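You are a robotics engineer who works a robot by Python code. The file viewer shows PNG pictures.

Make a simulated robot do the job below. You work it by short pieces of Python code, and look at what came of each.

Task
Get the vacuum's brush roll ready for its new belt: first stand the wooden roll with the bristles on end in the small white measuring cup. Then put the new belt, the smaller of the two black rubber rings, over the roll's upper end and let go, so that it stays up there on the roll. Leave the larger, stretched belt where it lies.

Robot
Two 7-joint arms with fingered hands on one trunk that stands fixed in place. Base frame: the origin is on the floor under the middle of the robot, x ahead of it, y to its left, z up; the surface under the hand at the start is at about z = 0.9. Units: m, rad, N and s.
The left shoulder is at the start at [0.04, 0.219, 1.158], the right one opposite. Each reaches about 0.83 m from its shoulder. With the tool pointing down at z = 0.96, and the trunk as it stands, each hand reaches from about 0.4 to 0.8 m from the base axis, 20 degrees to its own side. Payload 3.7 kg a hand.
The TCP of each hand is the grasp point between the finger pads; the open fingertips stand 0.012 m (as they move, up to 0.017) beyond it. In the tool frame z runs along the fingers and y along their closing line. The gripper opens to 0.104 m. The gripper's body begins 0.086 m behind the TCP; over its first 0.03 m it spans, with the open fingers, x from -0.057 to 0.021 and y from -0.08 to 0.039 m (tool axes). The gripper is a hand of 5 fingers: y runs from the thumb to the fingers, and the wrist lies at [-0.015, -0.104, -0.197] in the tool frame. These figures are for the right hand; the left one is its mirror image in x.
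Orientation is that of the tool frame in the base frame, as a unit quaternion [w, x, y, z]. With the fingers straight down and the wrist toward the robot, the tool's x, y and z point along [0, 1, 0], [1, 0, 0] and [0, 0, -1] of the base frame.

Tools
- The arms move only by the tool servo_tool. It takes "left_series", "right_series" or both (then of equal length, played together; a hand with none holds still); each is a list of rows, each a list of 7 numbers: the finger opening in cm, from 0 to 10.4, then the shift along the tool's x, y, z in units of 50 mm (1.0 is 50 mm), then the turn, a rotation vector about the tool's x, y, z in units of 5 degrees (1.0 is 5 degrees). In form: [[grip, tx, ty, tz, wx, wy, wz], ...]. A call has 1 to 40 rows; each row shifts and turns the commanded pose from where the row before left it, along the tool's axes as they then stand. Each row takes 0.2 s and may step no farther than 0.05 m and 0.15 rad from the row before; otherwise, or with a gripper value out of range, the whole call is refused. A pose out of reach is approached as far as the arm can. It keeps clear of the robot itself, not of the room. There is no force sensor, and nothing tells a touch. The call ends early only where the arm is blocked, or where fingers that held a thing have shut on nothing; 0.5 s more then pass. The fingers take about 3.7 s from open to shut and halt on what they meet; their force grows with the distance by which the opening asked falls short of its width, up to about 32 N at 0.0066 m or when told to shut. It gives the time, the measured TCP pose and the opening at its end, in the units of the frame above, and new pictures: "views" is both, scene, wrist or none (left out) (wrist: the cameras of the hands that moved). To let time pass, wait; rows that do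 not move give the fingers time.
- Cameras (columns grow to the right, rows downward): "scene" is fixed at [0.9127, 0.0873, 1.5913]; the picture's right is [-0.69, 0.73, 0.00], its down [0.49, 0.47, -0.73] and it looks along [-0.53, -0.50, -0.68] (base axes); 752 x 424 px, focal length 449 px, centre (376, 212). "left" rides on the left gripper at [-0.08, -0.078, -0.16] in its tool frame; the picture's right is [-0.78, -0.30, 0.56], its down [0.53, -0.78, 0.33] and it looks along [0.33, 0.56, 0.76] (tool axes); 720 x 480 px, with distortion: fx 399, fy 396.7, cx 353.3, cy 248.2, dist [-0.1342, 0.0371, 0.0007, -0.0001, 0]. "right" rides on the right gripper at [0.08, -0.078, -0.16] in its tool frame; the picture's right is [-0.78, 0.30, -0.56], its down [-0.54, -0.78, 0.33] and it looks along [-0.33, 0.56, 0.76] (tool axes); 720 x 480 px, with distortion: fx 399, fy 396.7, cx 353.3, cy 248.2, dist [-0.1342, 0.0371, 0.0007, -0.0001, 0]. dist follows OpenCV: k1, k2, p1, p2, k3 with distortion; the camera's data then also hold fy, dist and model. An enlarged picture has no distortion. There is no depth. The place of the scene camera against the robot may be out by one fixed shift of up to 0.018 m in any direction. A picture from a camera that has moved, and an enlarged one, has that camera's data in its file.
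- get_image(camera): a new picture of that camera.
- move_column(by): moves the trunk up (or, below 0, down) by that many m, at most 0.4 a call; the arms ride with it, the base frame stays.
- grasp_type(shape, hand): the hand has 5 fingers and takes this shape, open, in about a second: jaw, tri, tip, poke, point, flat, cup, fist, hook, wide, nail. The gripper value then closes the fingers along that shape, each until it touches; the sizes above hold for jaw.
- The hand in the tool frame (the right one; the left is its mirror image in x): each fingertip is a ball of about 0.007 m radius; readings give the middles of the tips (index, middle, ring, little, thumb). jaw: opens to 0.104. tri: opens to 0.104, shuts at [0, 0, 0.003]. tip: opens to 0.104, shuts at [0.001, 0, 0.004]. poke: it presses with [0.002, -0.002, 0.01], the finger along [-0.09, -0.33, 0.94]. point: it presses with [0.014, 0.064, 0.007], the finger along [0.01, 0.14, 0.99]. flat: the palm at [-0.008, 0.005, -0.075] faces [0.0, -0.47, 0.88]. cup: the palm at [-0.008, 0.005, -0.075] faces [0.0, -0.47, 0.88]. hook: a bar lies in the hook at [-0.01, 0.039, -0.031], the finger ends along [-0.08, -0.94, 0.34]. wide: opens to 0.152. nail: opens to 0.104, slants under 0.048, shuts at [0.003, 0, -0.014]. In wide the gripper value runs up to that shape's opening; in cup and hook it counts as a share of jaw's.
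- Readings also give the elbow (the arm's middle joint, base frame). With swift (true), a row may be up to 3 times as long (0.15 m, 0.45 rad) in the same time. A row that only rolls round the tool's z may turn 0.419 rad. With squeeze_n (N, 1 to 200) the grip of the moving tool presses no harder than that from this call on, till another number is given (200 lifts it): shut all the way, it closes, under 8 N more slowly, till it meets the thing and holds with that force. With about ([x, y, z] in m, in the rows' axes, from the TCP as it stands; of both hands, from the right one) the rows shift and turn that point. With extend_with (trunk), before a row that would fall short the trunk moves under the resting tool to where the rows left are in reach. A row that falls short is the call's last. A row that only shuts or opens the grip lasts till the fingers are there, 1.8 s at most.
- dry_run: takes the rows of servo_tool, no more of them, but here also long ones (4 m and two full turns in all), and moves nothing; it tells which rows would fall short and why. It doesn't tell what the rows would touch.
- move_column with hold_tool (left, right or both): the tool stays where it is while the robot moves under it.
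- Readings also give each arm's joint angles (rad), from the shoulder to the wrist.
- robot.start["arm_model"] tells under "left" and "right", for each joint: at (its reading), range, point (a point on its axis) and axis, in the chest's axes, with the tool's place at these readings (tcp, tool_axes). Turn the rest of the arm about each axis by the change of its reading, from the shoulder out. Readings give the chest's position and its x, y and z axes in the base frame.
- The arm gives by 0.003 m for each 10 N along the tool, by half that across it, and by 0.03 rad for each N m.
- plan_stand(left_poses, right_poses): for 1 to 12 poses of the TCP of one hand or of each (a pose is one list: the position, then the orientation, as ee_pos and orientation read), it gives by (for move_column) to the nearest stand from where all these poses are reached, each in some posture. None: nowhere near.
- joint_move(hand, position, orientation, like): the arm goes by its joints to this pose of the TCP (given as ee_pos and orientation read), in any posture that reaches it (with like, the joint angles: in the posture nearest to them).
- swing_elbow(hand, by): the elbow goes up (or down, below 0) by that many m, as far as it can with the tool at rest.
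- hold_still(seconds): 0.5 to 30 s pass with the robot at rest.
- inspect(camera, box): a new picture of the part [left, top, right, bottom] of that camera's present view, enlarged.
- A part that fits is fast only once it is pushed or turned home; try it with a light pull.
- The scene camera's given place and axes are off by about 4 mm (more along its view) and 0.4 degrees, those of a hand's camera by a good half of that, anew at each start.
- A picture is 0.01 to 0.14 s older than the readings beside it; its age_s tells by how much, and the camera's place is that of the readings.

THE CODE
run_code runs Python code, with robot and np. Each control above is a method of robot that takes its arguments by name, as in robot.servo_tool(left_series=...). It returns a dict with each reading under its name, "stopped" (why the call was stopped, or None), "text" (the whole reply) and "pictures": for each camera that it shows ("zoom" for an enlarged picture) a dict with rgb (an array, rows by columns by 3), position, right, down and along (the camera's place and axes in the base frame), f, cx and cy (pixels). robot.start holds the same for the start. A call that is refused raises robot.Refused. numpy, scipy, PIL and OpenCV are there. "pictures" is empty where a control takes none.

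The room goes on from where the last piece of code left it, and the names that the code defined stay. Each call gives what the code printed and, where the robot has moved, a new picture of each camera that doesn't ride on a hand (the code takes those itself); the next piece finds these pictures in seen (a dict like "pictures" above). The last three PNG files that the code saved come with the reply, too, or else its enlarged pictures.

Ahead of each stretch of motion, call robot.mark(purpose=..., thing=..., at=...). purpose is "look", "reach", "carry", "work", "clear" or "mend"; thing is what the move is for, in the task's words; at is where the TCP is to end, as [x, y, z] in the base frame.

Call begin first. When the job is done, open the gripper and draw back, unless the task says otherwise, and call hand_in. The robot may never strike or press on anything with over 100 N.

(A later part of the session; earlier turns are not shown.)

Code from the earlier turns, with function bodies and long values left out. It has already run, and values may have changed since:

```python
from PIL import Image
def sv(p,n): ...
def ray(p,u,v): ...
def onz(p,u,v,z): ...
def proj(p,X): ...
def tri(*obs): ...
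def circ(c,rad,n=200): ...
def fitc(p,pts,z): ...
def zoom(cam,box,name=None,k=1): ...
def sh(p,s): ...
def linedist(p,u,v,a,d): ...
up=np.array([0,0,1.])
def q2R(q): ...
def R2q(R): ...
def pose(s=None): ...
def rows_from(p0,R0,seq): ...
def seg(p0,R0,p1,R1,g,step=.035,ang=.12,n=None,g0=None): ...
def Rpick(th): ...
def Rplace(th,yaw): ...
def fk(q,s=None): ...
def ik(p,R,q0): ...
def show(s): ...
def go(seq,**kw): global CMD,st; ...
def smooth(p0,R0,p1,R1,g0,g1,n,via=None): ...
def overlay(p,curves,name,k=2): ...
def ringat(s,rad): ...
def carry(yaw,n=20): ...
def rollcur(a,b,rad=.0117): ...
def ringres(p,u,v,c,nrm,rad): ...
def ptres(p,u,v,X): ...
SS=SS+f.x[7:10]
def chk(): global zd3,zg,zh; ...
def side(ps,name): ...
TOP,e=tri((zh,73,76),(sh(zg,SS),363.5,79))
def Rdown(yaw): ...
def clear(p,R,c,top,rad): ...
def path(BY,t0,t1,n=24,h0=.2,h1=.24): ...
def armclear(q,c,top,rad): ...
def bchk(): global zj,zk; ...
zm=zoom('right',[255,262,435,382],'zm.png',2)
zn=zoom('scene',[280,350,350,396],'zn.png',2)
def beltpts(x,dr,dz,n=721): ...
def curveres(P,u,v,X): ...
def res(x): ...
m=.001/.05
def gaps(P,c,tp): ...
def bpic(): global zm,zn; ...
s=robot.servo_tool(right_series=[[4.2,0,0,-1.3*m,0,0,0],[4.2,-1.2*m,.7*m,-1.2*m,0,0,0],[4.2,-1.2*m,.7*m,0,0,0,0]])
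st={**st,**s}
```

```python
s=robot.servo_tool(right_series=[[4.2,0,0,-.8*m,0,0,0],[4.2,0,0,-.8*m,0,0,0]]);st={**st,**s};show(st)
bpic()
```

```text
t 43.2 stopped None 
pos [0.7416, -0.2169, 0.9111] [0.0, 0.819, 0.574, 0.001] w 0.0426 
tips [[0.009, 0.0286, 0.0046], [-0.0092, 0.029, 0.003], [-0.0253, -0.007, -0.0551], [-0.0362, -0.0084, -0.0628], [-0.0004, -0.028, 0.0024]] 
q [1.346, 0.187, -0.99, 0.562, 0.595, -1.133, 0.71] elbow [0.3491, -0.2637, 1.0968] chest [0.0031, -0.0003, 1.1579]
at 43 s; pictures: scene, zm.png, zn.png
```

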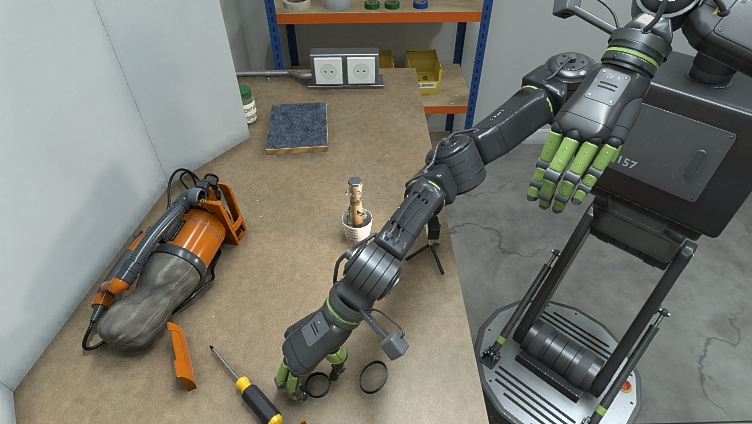

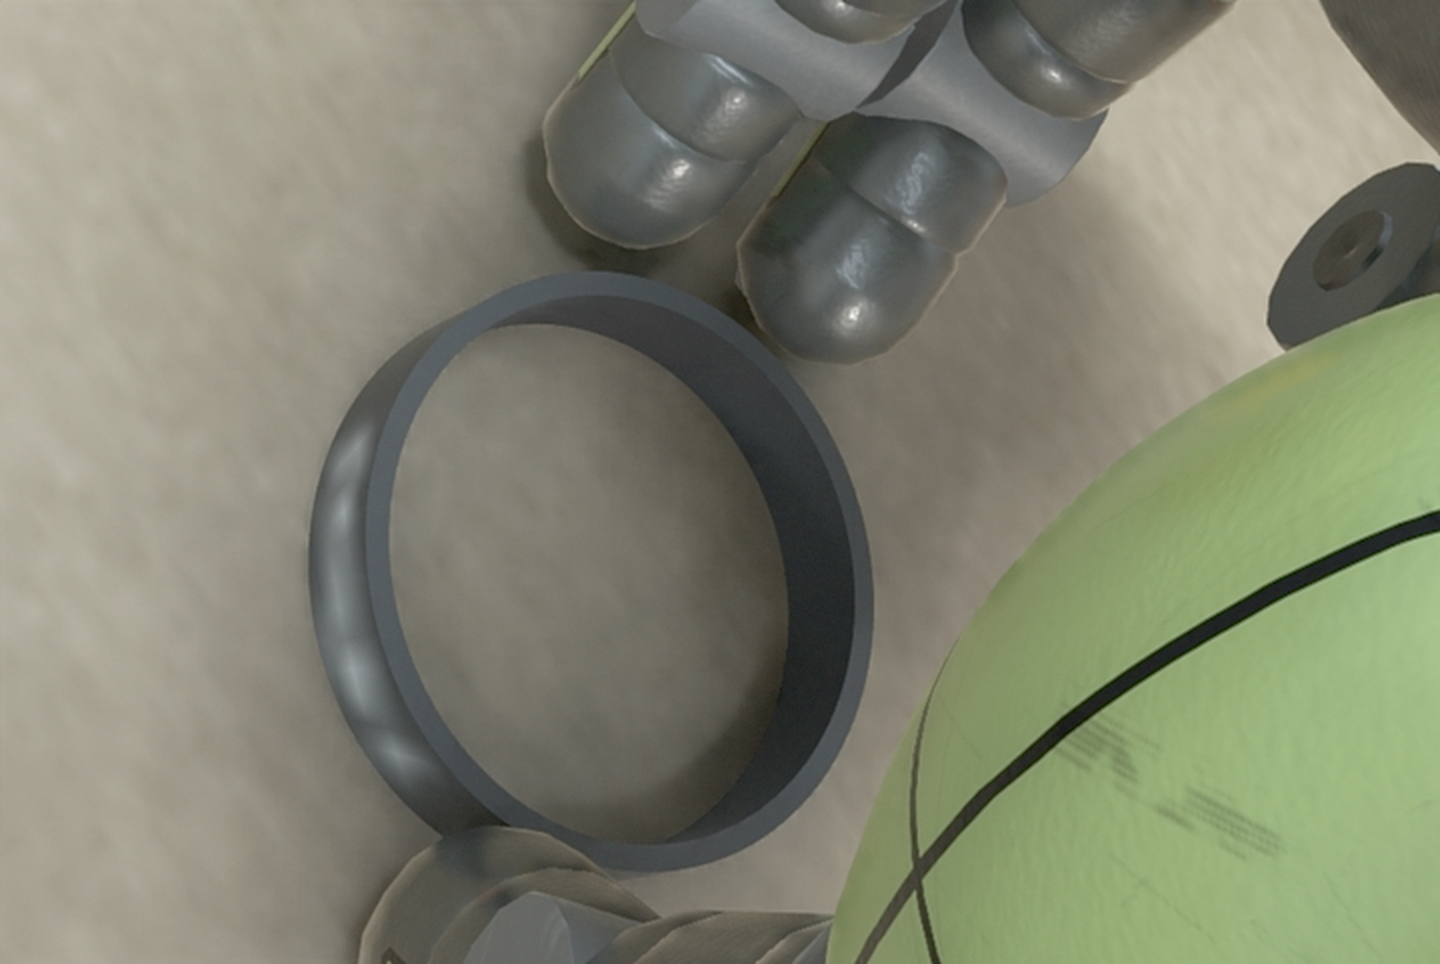

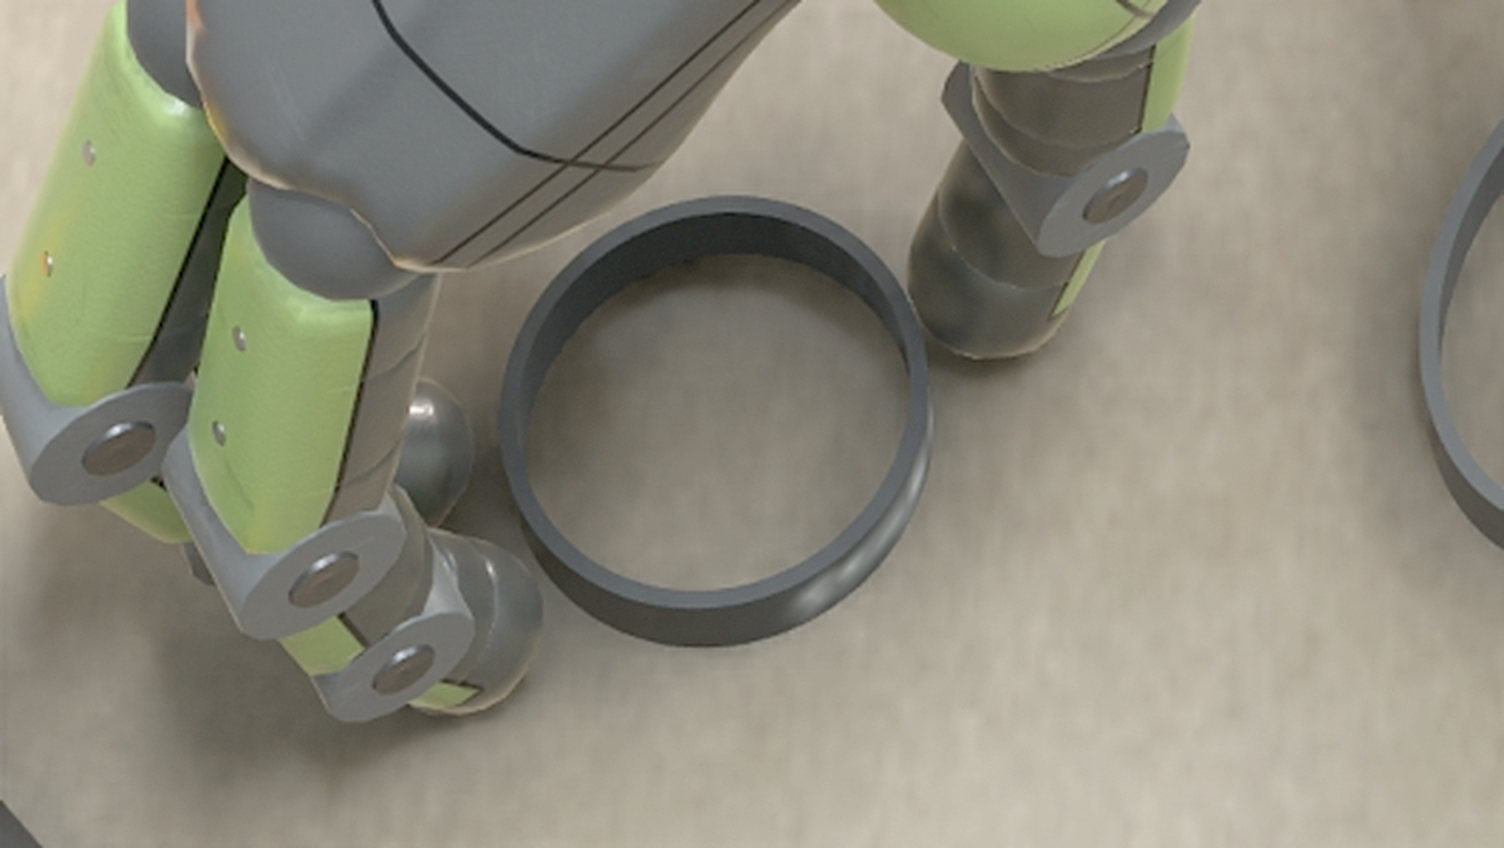

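```python
p,R=pose()
gaps(sh(zn,SS),(357,201),dict(i=(236,306),m=(200.5,224),t=(494,140)))
gaps(zm,(310,286),dict(i=(319,77),m=(418,134)))
s=robot.servo_tool(right_series=[[4.2,1.6*m,-.6*m,0,0,0,0]]);st={**st,**s};show(st)
bpic()
```

```text
i [ 8.7 26.8] 28.2
  m [-8.8 27.4] 28.8
  t [  0.4 -27.3] 27.3
  i [ 9.7 28.9] 30.5
  m [-8.6 30.1] 31.3
t 43.6 stopped None 
pos [0.7412, -0.2147, 0.9116] [-0.001, 0.819, 0.574, 0.002] w 0.0434 
tips [[0.0078, 0.0278, 0.004], [-0.0092, 0.029, 0.003], [-0.0253, -0.007, -0.0551], [-0.0362, -0.0084, -0.0628], [-0.0002, -0.0286, 0.0016]] 
q [1.344, 0.185, -0.99, 0.565, 0.592, -1.134, 0.714] elbow [0.3491, -0.2637, 1.0968] chest [0.0033, -0.0006, 1.1579]
at 44 s; pictures: scene, zm.png, zn.png
```

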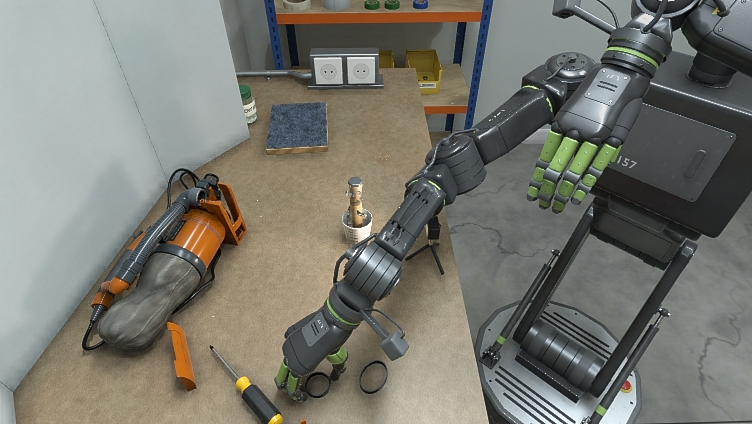

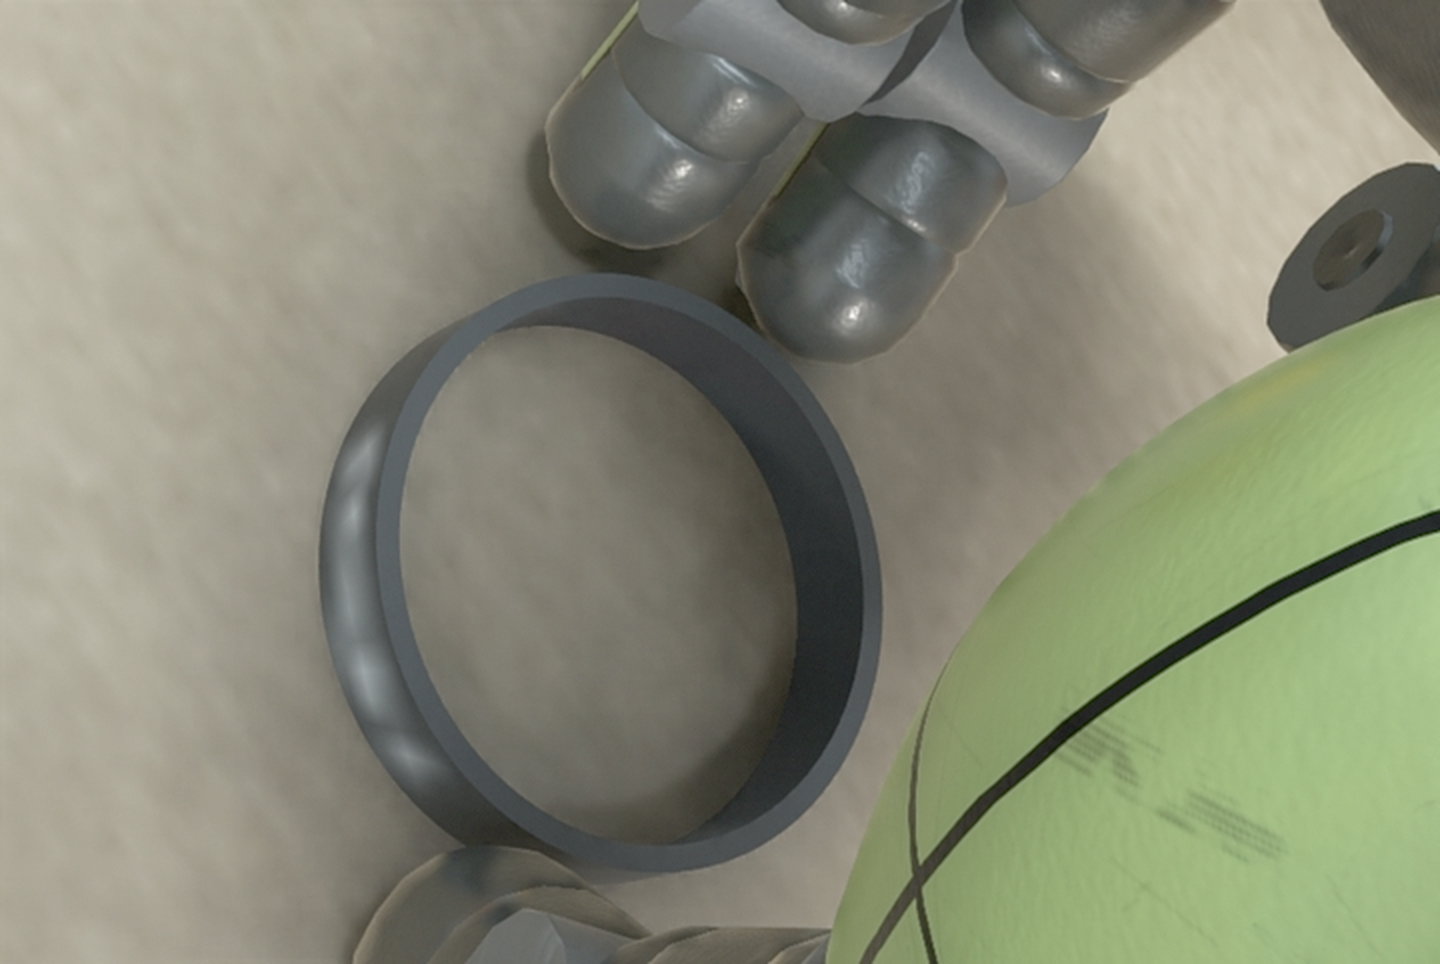

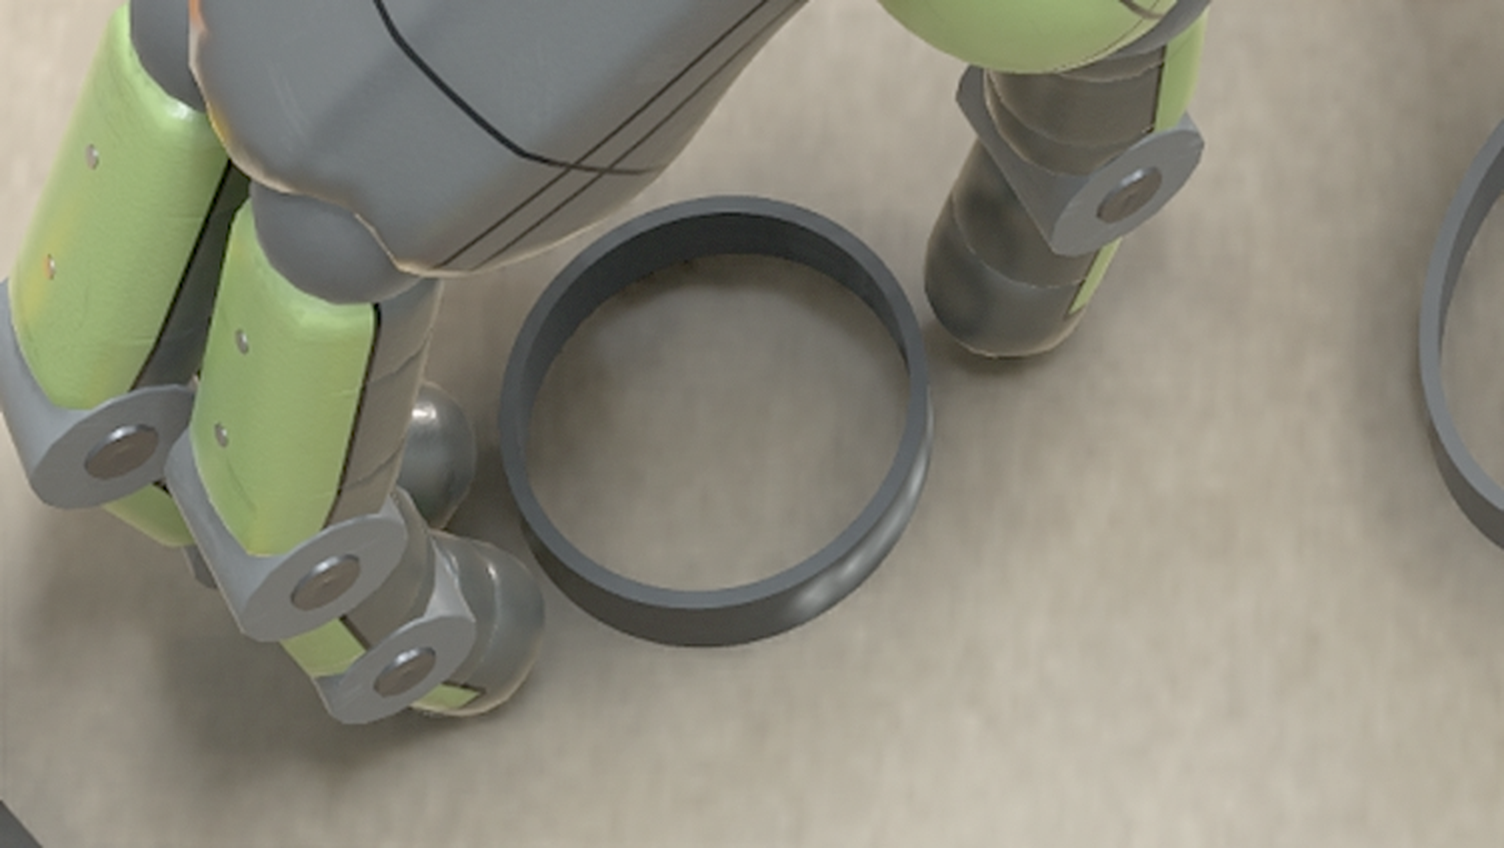

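```python
s=robot.servo_tool(right_series=[[4.2,.7*m,-.4*m,-.5*m,0,0,0],[3.5,0,0,0,0,0,0]],squeeze_n=1);st={**st,**s};show(st)
bpic()
```

```text
t 45.1 stopped None 
pos [0.7417, -0.2143, 0.9137] [-0.001, 0.819, 0.574, 0.001] w 0.0393 
tips [[0.0077, 0.0255, 0.004], [-0.0085, 0.0266, 0.0036], [-0.0247, -0.0064, -0.0559], [-0.0362, -0.0084, -0.0628], [0.0, -0.0272, 0.0029]] 
q [1.344, 0.185, -0.99, 0.569, 0.593, -1.138, 0.716] elbow [0.3491, -0.2637, 1.0968] chest [0.0035, -0.0005, 1.1579]
at 45 s; pictures: scene, zm.png, zn.png
```

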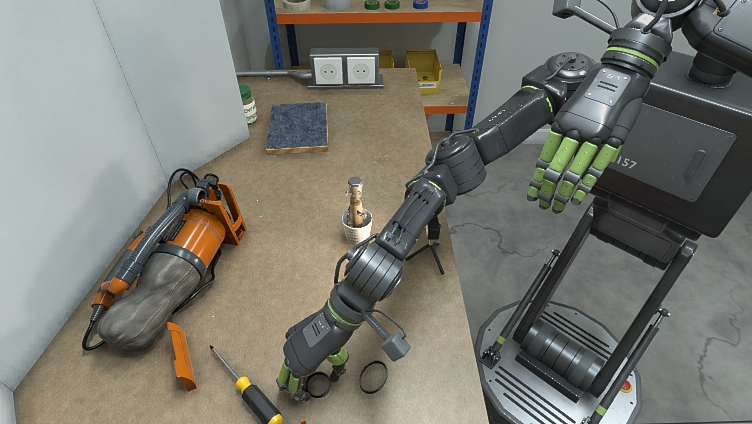

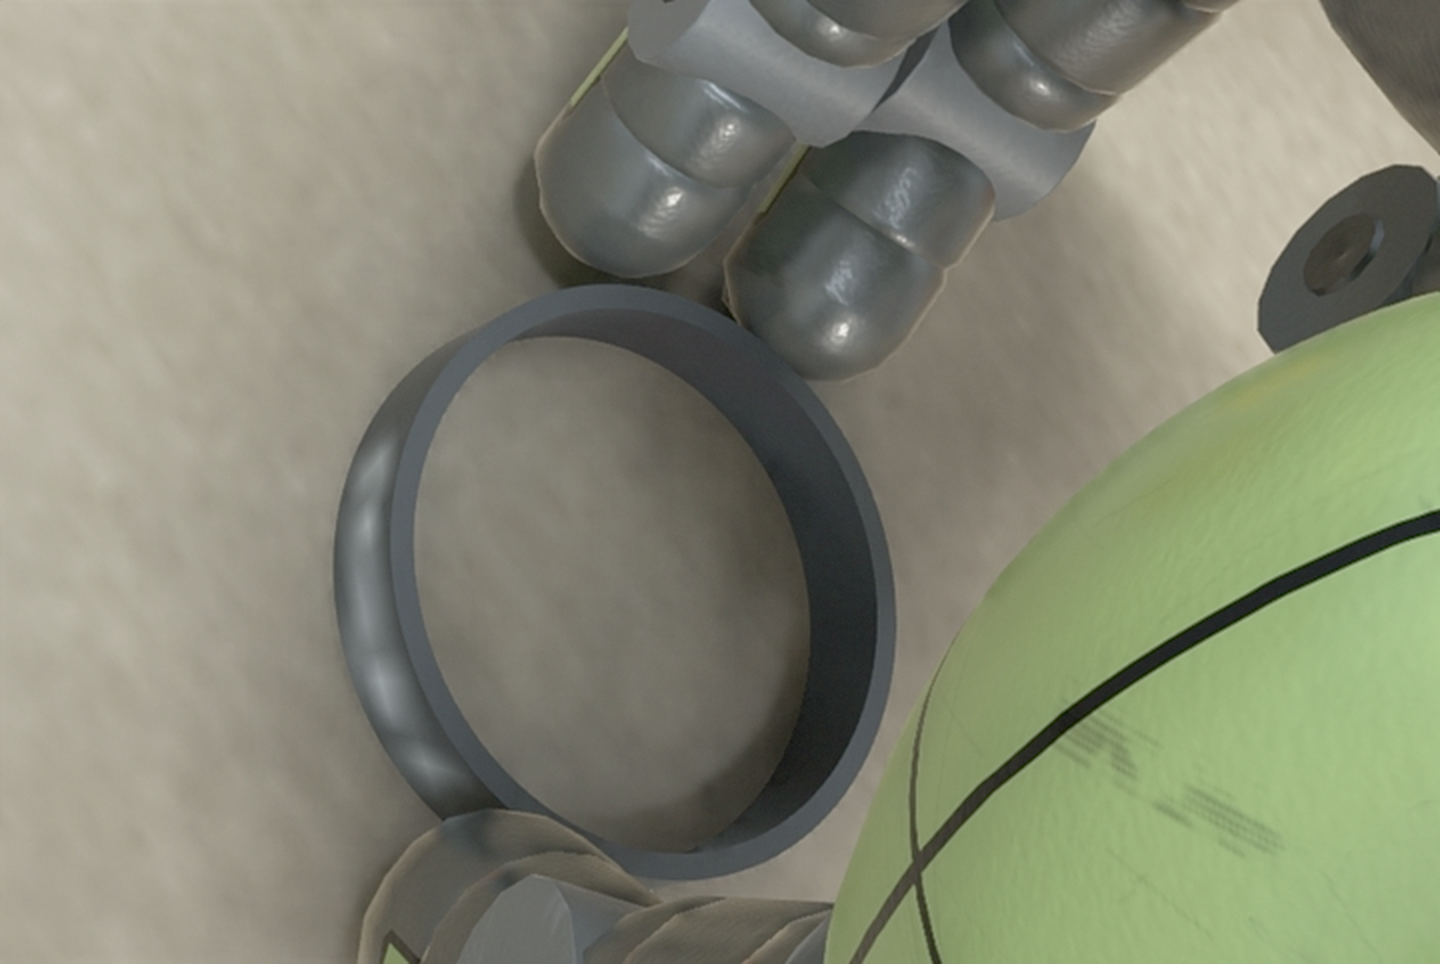

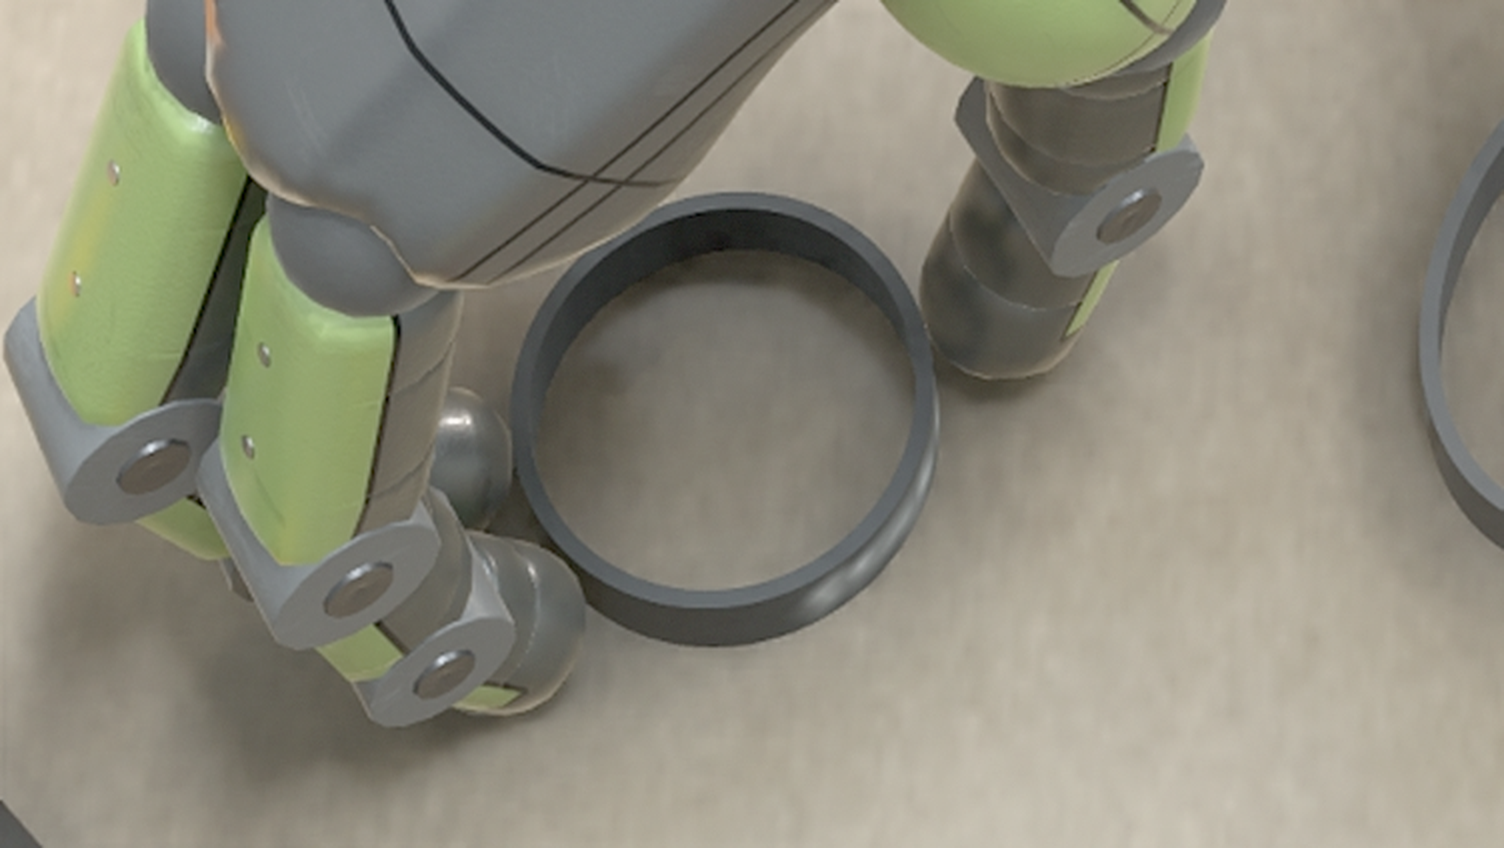

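```python
s=robot.servo_tool(right_series=[[3.5,0,0,0,0,0,0]]*2,squeeze_n=1);st={**st,**s};show(st)
bpic()
```

```text
t 45.6 stopped None 
pos [0.7417, -0.2144, 0.9138] [-0.001, 0.819, 0.574, 0.001] w 0.0393 
tips [[0.0077, 0.0255, 0.004], [-0.0085, 0.0266, 0.0036], [-0.0251, -0.0072, -0.0568], [-0.0362, -0.0077, -0.0631], [0.0, -0.0272, 0.0029]] 
q [1.344, 0.185, -0.99, 0.569, 0.593, -1.138, 0.716] elbow [0.3491, -0.2637, 1.0968] chest [0.0035, -0.0005, 1.1579]
at 46 s; pictures: scene, zm.png, zn.png
```

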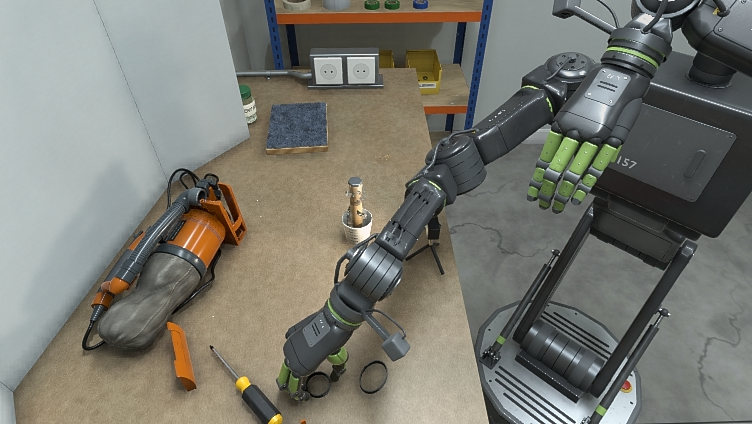

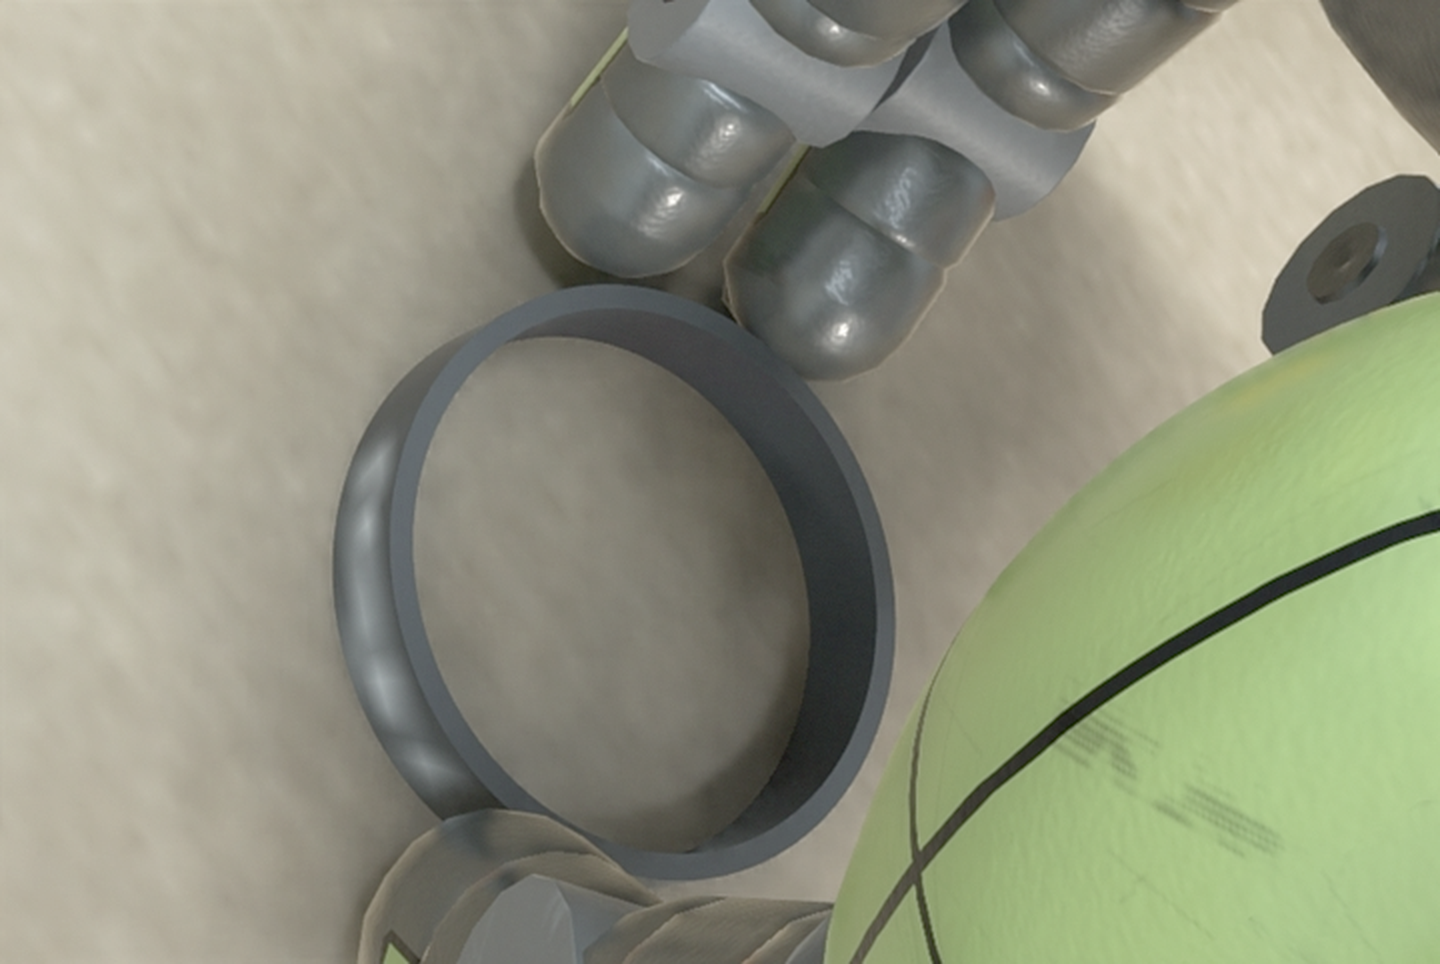

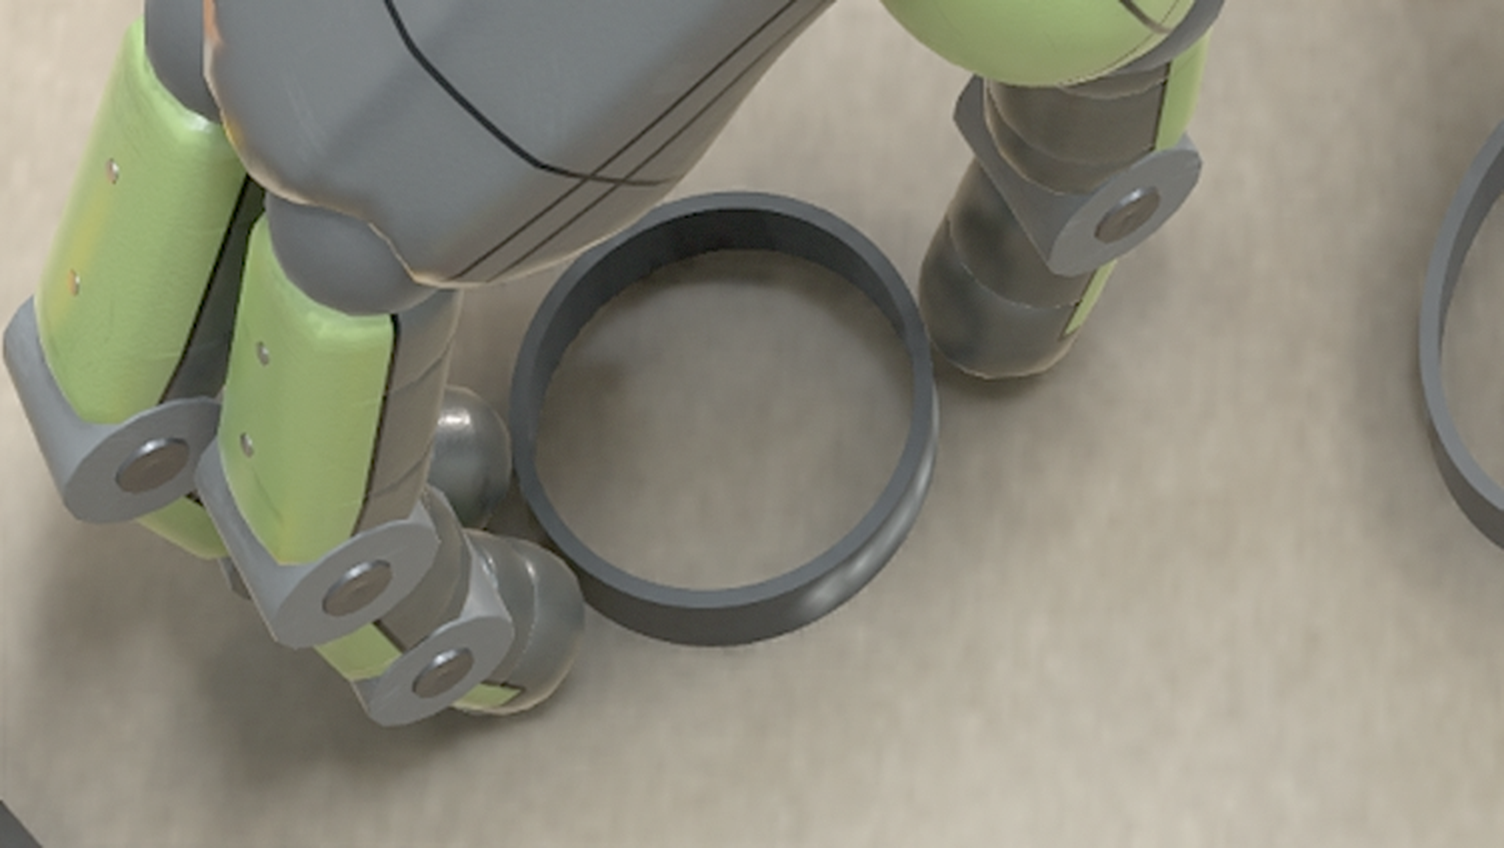

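```python
s=robot.servo_tool(right_series=[[3.5,0,0,.8*m,0,0,0],[3.5,0,0,0,0,0,0]],squeeze_n=2);st={**st,**s};show(st)
bpic()
```

```text
t 46.5 stopped None 
pos [0.7416, -0.2144, 0.9134] [-0.001, 0.819, 0.574, 0.002] w 0.0359 
tips [[0.0081, 0.0241, 0.0033], [-0.0087, 0.0256, 0.0039], [-0.0258, -0.0058, -0.0595], [-0.0366, -0.0081, -0.0642], [0.0001, -0.0249, 0.0032]] 
q [1.344, 0.185, -0.991, 0.571, 0.592, -1.138, 0.717] elbow [0.3491, -0.2637, 1.0968] chest [0.0035, -0.0005, 1.1579]
at 46 s; pictures: scene, zm.png, zn.png
```

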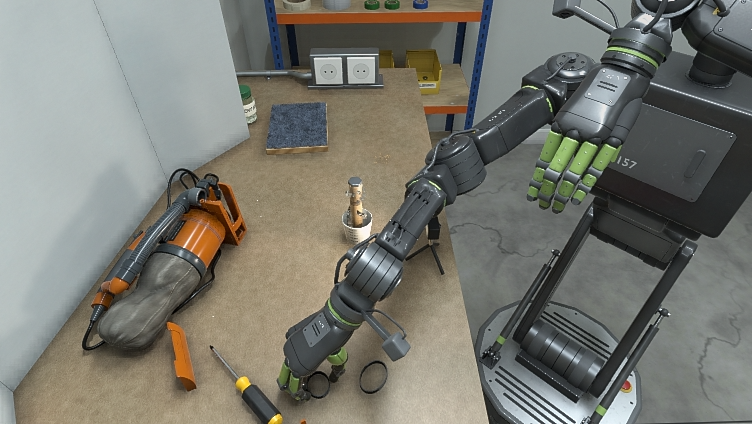

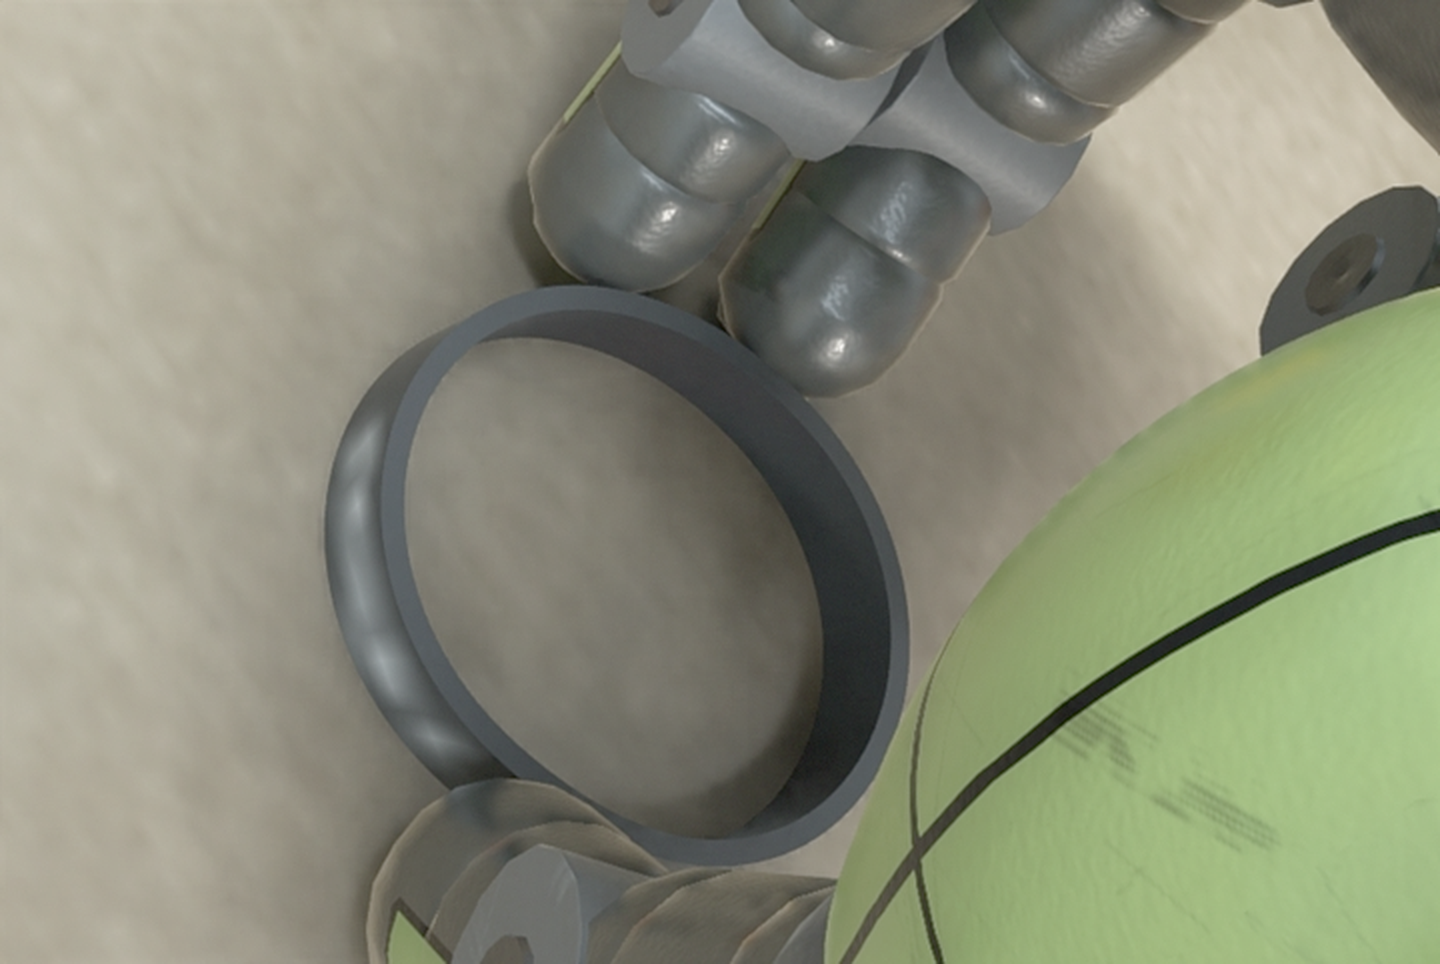

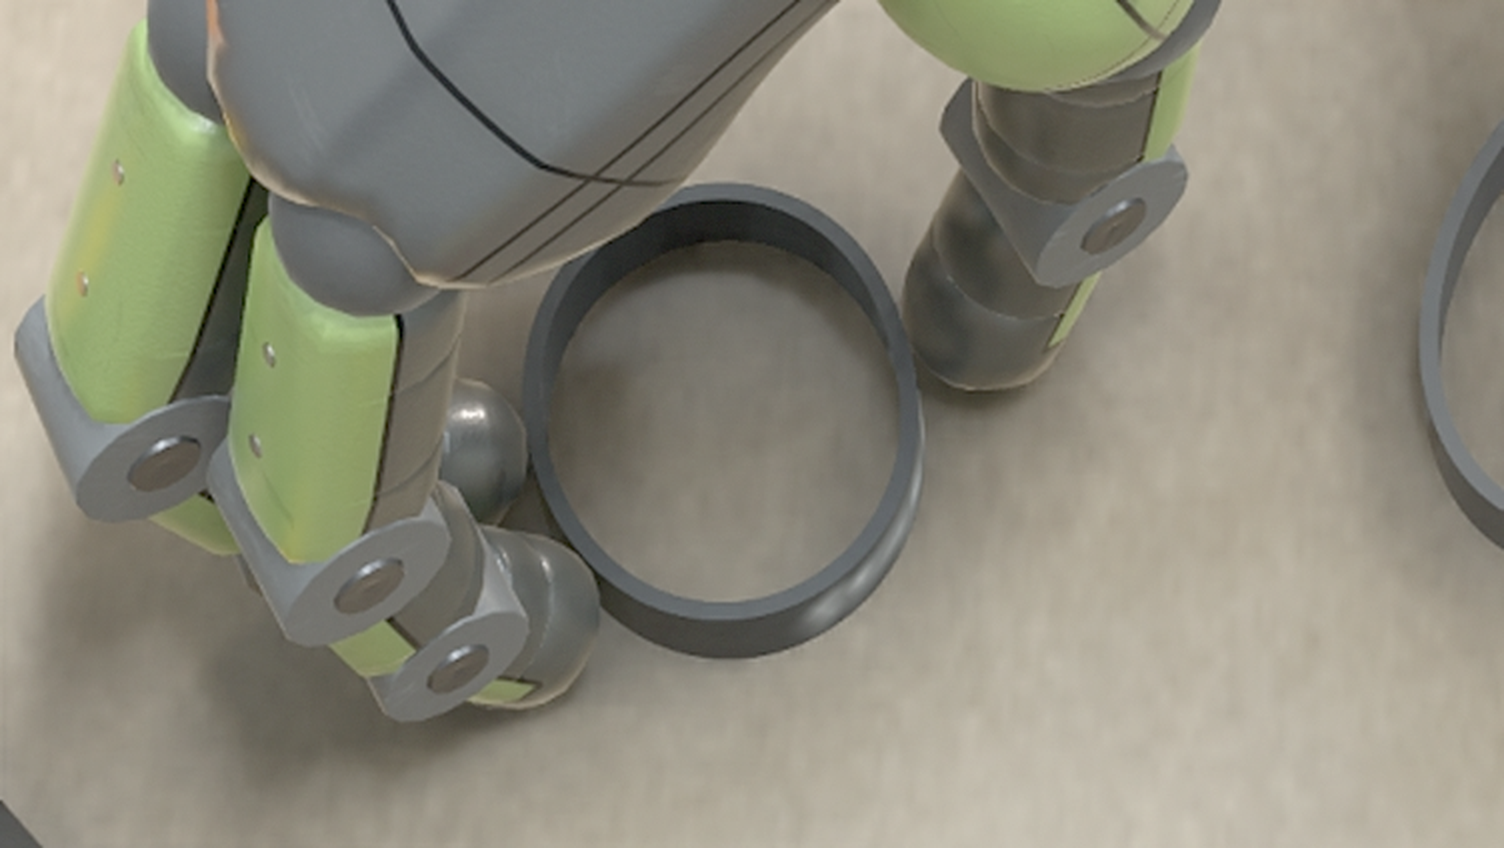

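```python
s=robot.servo_tool(right_series=[[3.5,0,0,0,0,0,0],[3.5,0,0,.9*m,0,0,0],[3.5,0,0,.9*m,0,0,0],[3.5,0,0,.9*m,0,0,0]],squeeze_n=2.5);st={**st,**s};show(st)
bpic()
```

```text
t 47.7 stopped None 
pos [0.7422, -0.2145, 0.9132] [0.0, 0.819, 0.574, 0.005] w 0.0337 
tips [[0.0091, 0.0223, 0.0037], [-0.0084, 0.0238, 0.0039], [-0.0246, -0.0067, -0.0572], [-0.0355, -0.0082, -0.0629], [-0.0004, -0.024, 0.0026]] 
q [1.344, 0.182, -0.988, 0.559, 0.592, -1.129, 0.714] elbow [0.3468, -0.2615, 1.1001] chest [0.0026, -0.0003, 1.158]
at 48 s; pictures: scene, zm.png, zn.png
```

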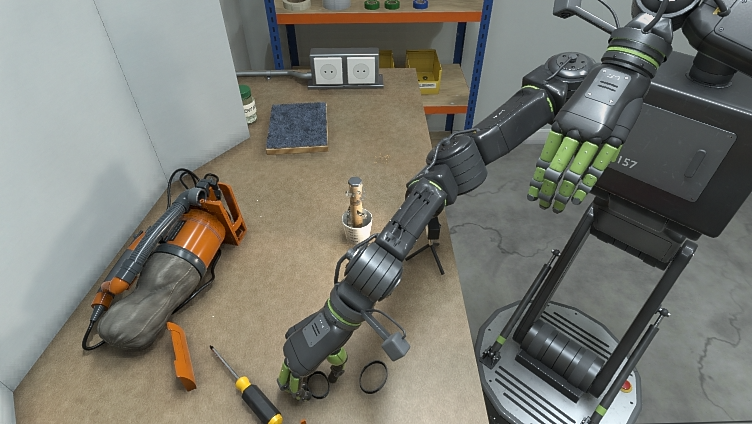

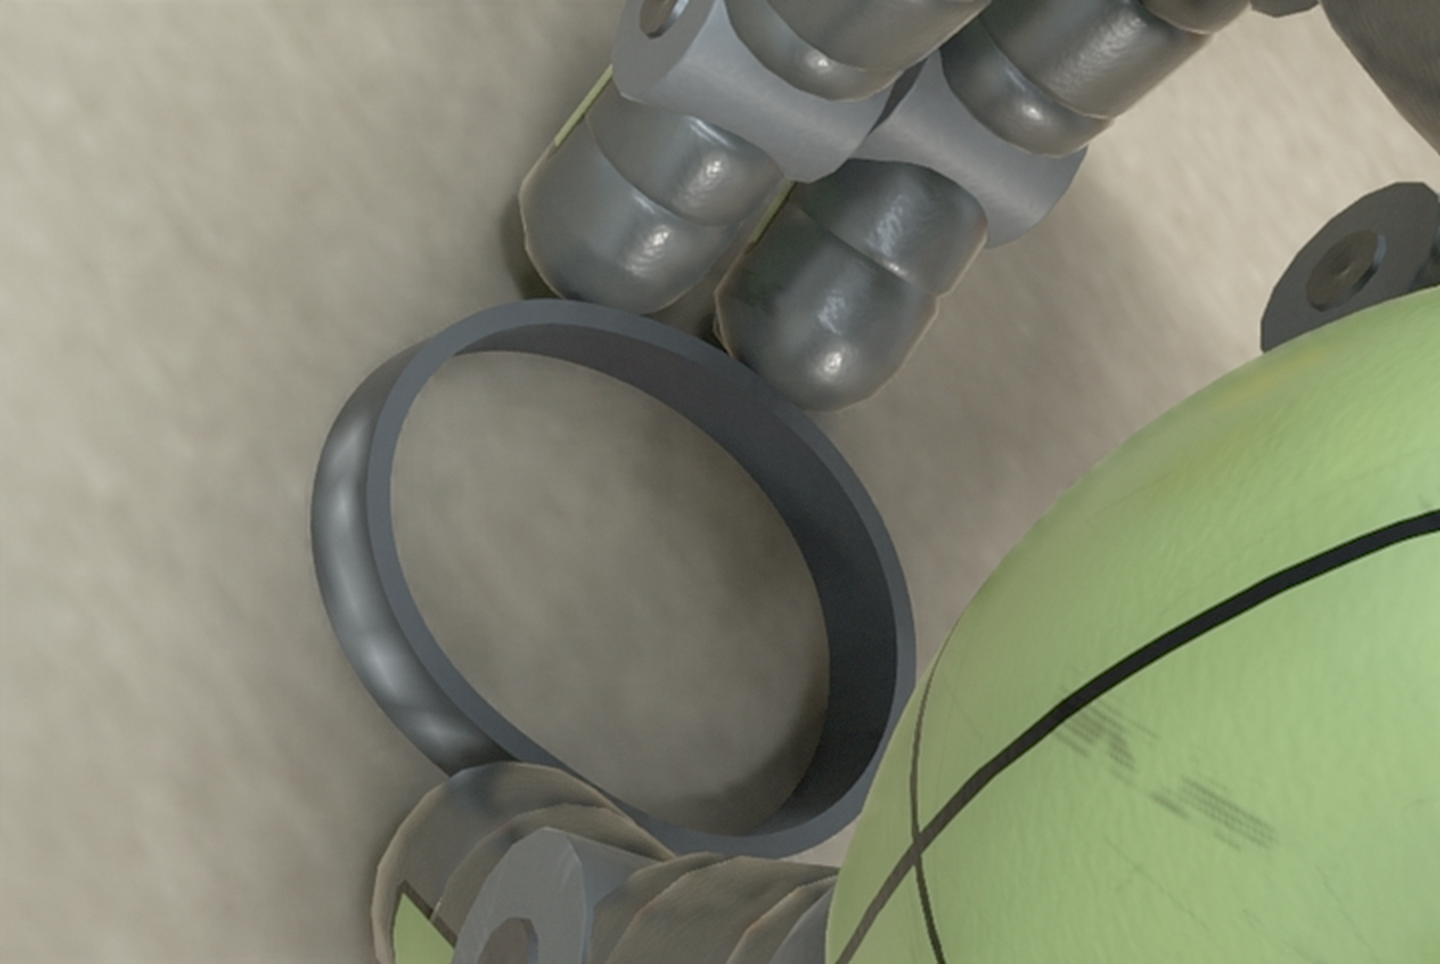

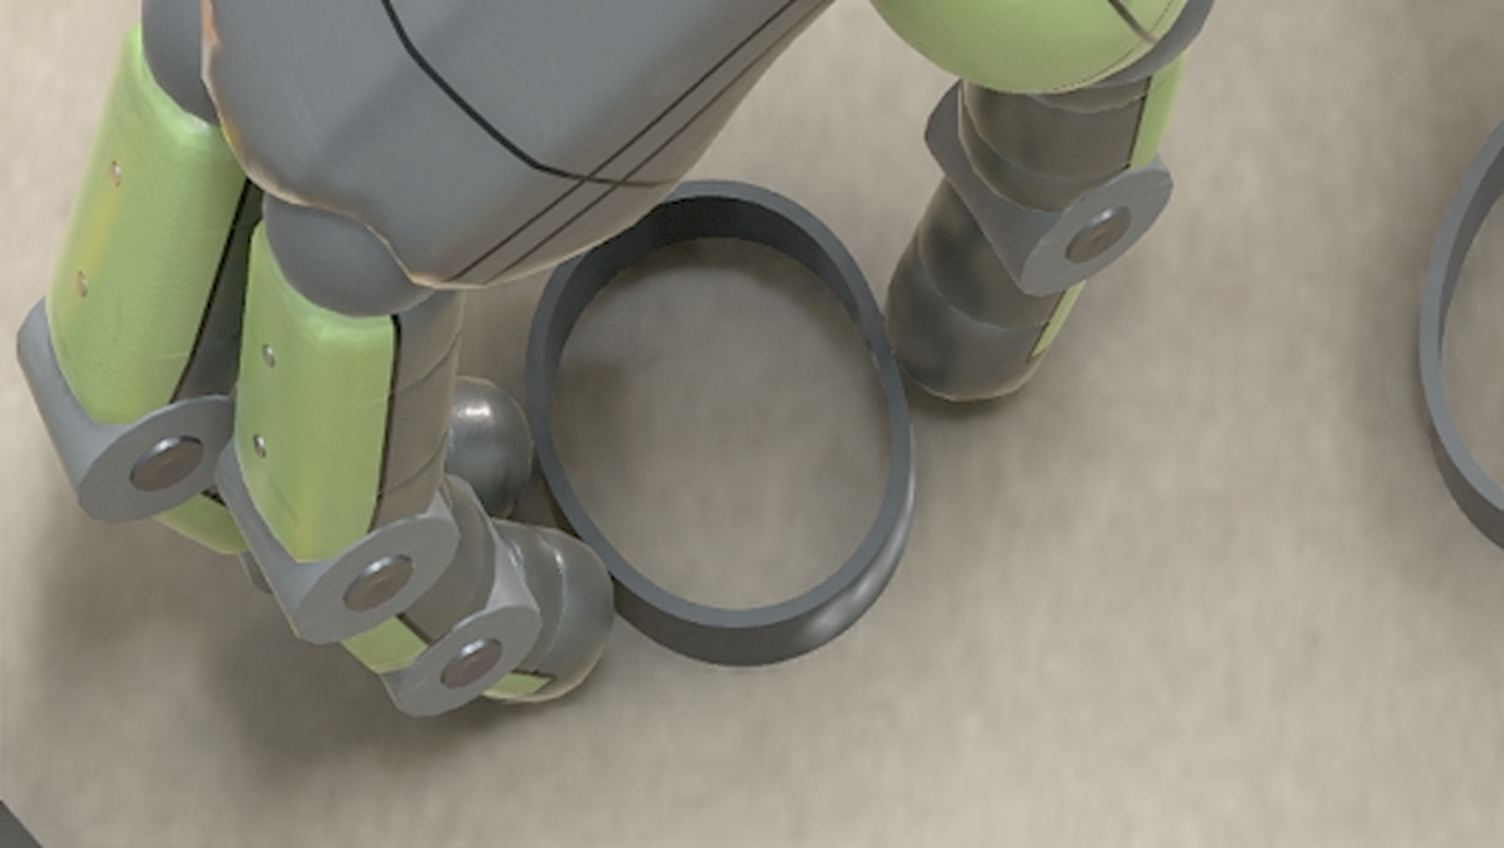

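```python
zm0=zm;zn0=zn;pb0,Rb0=pose()
robot.mark(purpose='carry',thing='new belt (smaller black ring)',at=(TOP-.005*up).tolist())
s=robot.servo_tool(right_series=[[3.5,0,0,h*m,0,0,0] for h in (.9,.7,0,-2,-3,-4,-6,-8,-9)]);st={**st,**s};show(st)
zm=zoom('right',[260,250,455,380]);side([zm0,zm],'w.png');zn=zoom('scene',[275,350,355,400],'zn.png')
```

```text
t 50.0 stopped None 
pos [0.7402, -0.2142, 0.9394] [-0.002, 0.818, 0.575, 0.002] w 0.0335 
tips [[0.0091, 0.0223, 0.0037], [-0.0084, 0.0238, 0.0039], [-0.0246, -0.0067, -0.0572], [-0.0355, -0.0082, -0.0629], [0.0002, -0.024, 0.0038]] 
q [1.377, 0.192, -0.974, 0.597, 0.595, -1.192, 0.705] elbow [0.3529, -0.2641, 1.1078] chest [0.0035, -0.0005, 1.1579]
at 50 s; pictures: scene, w.png, zn.png
```

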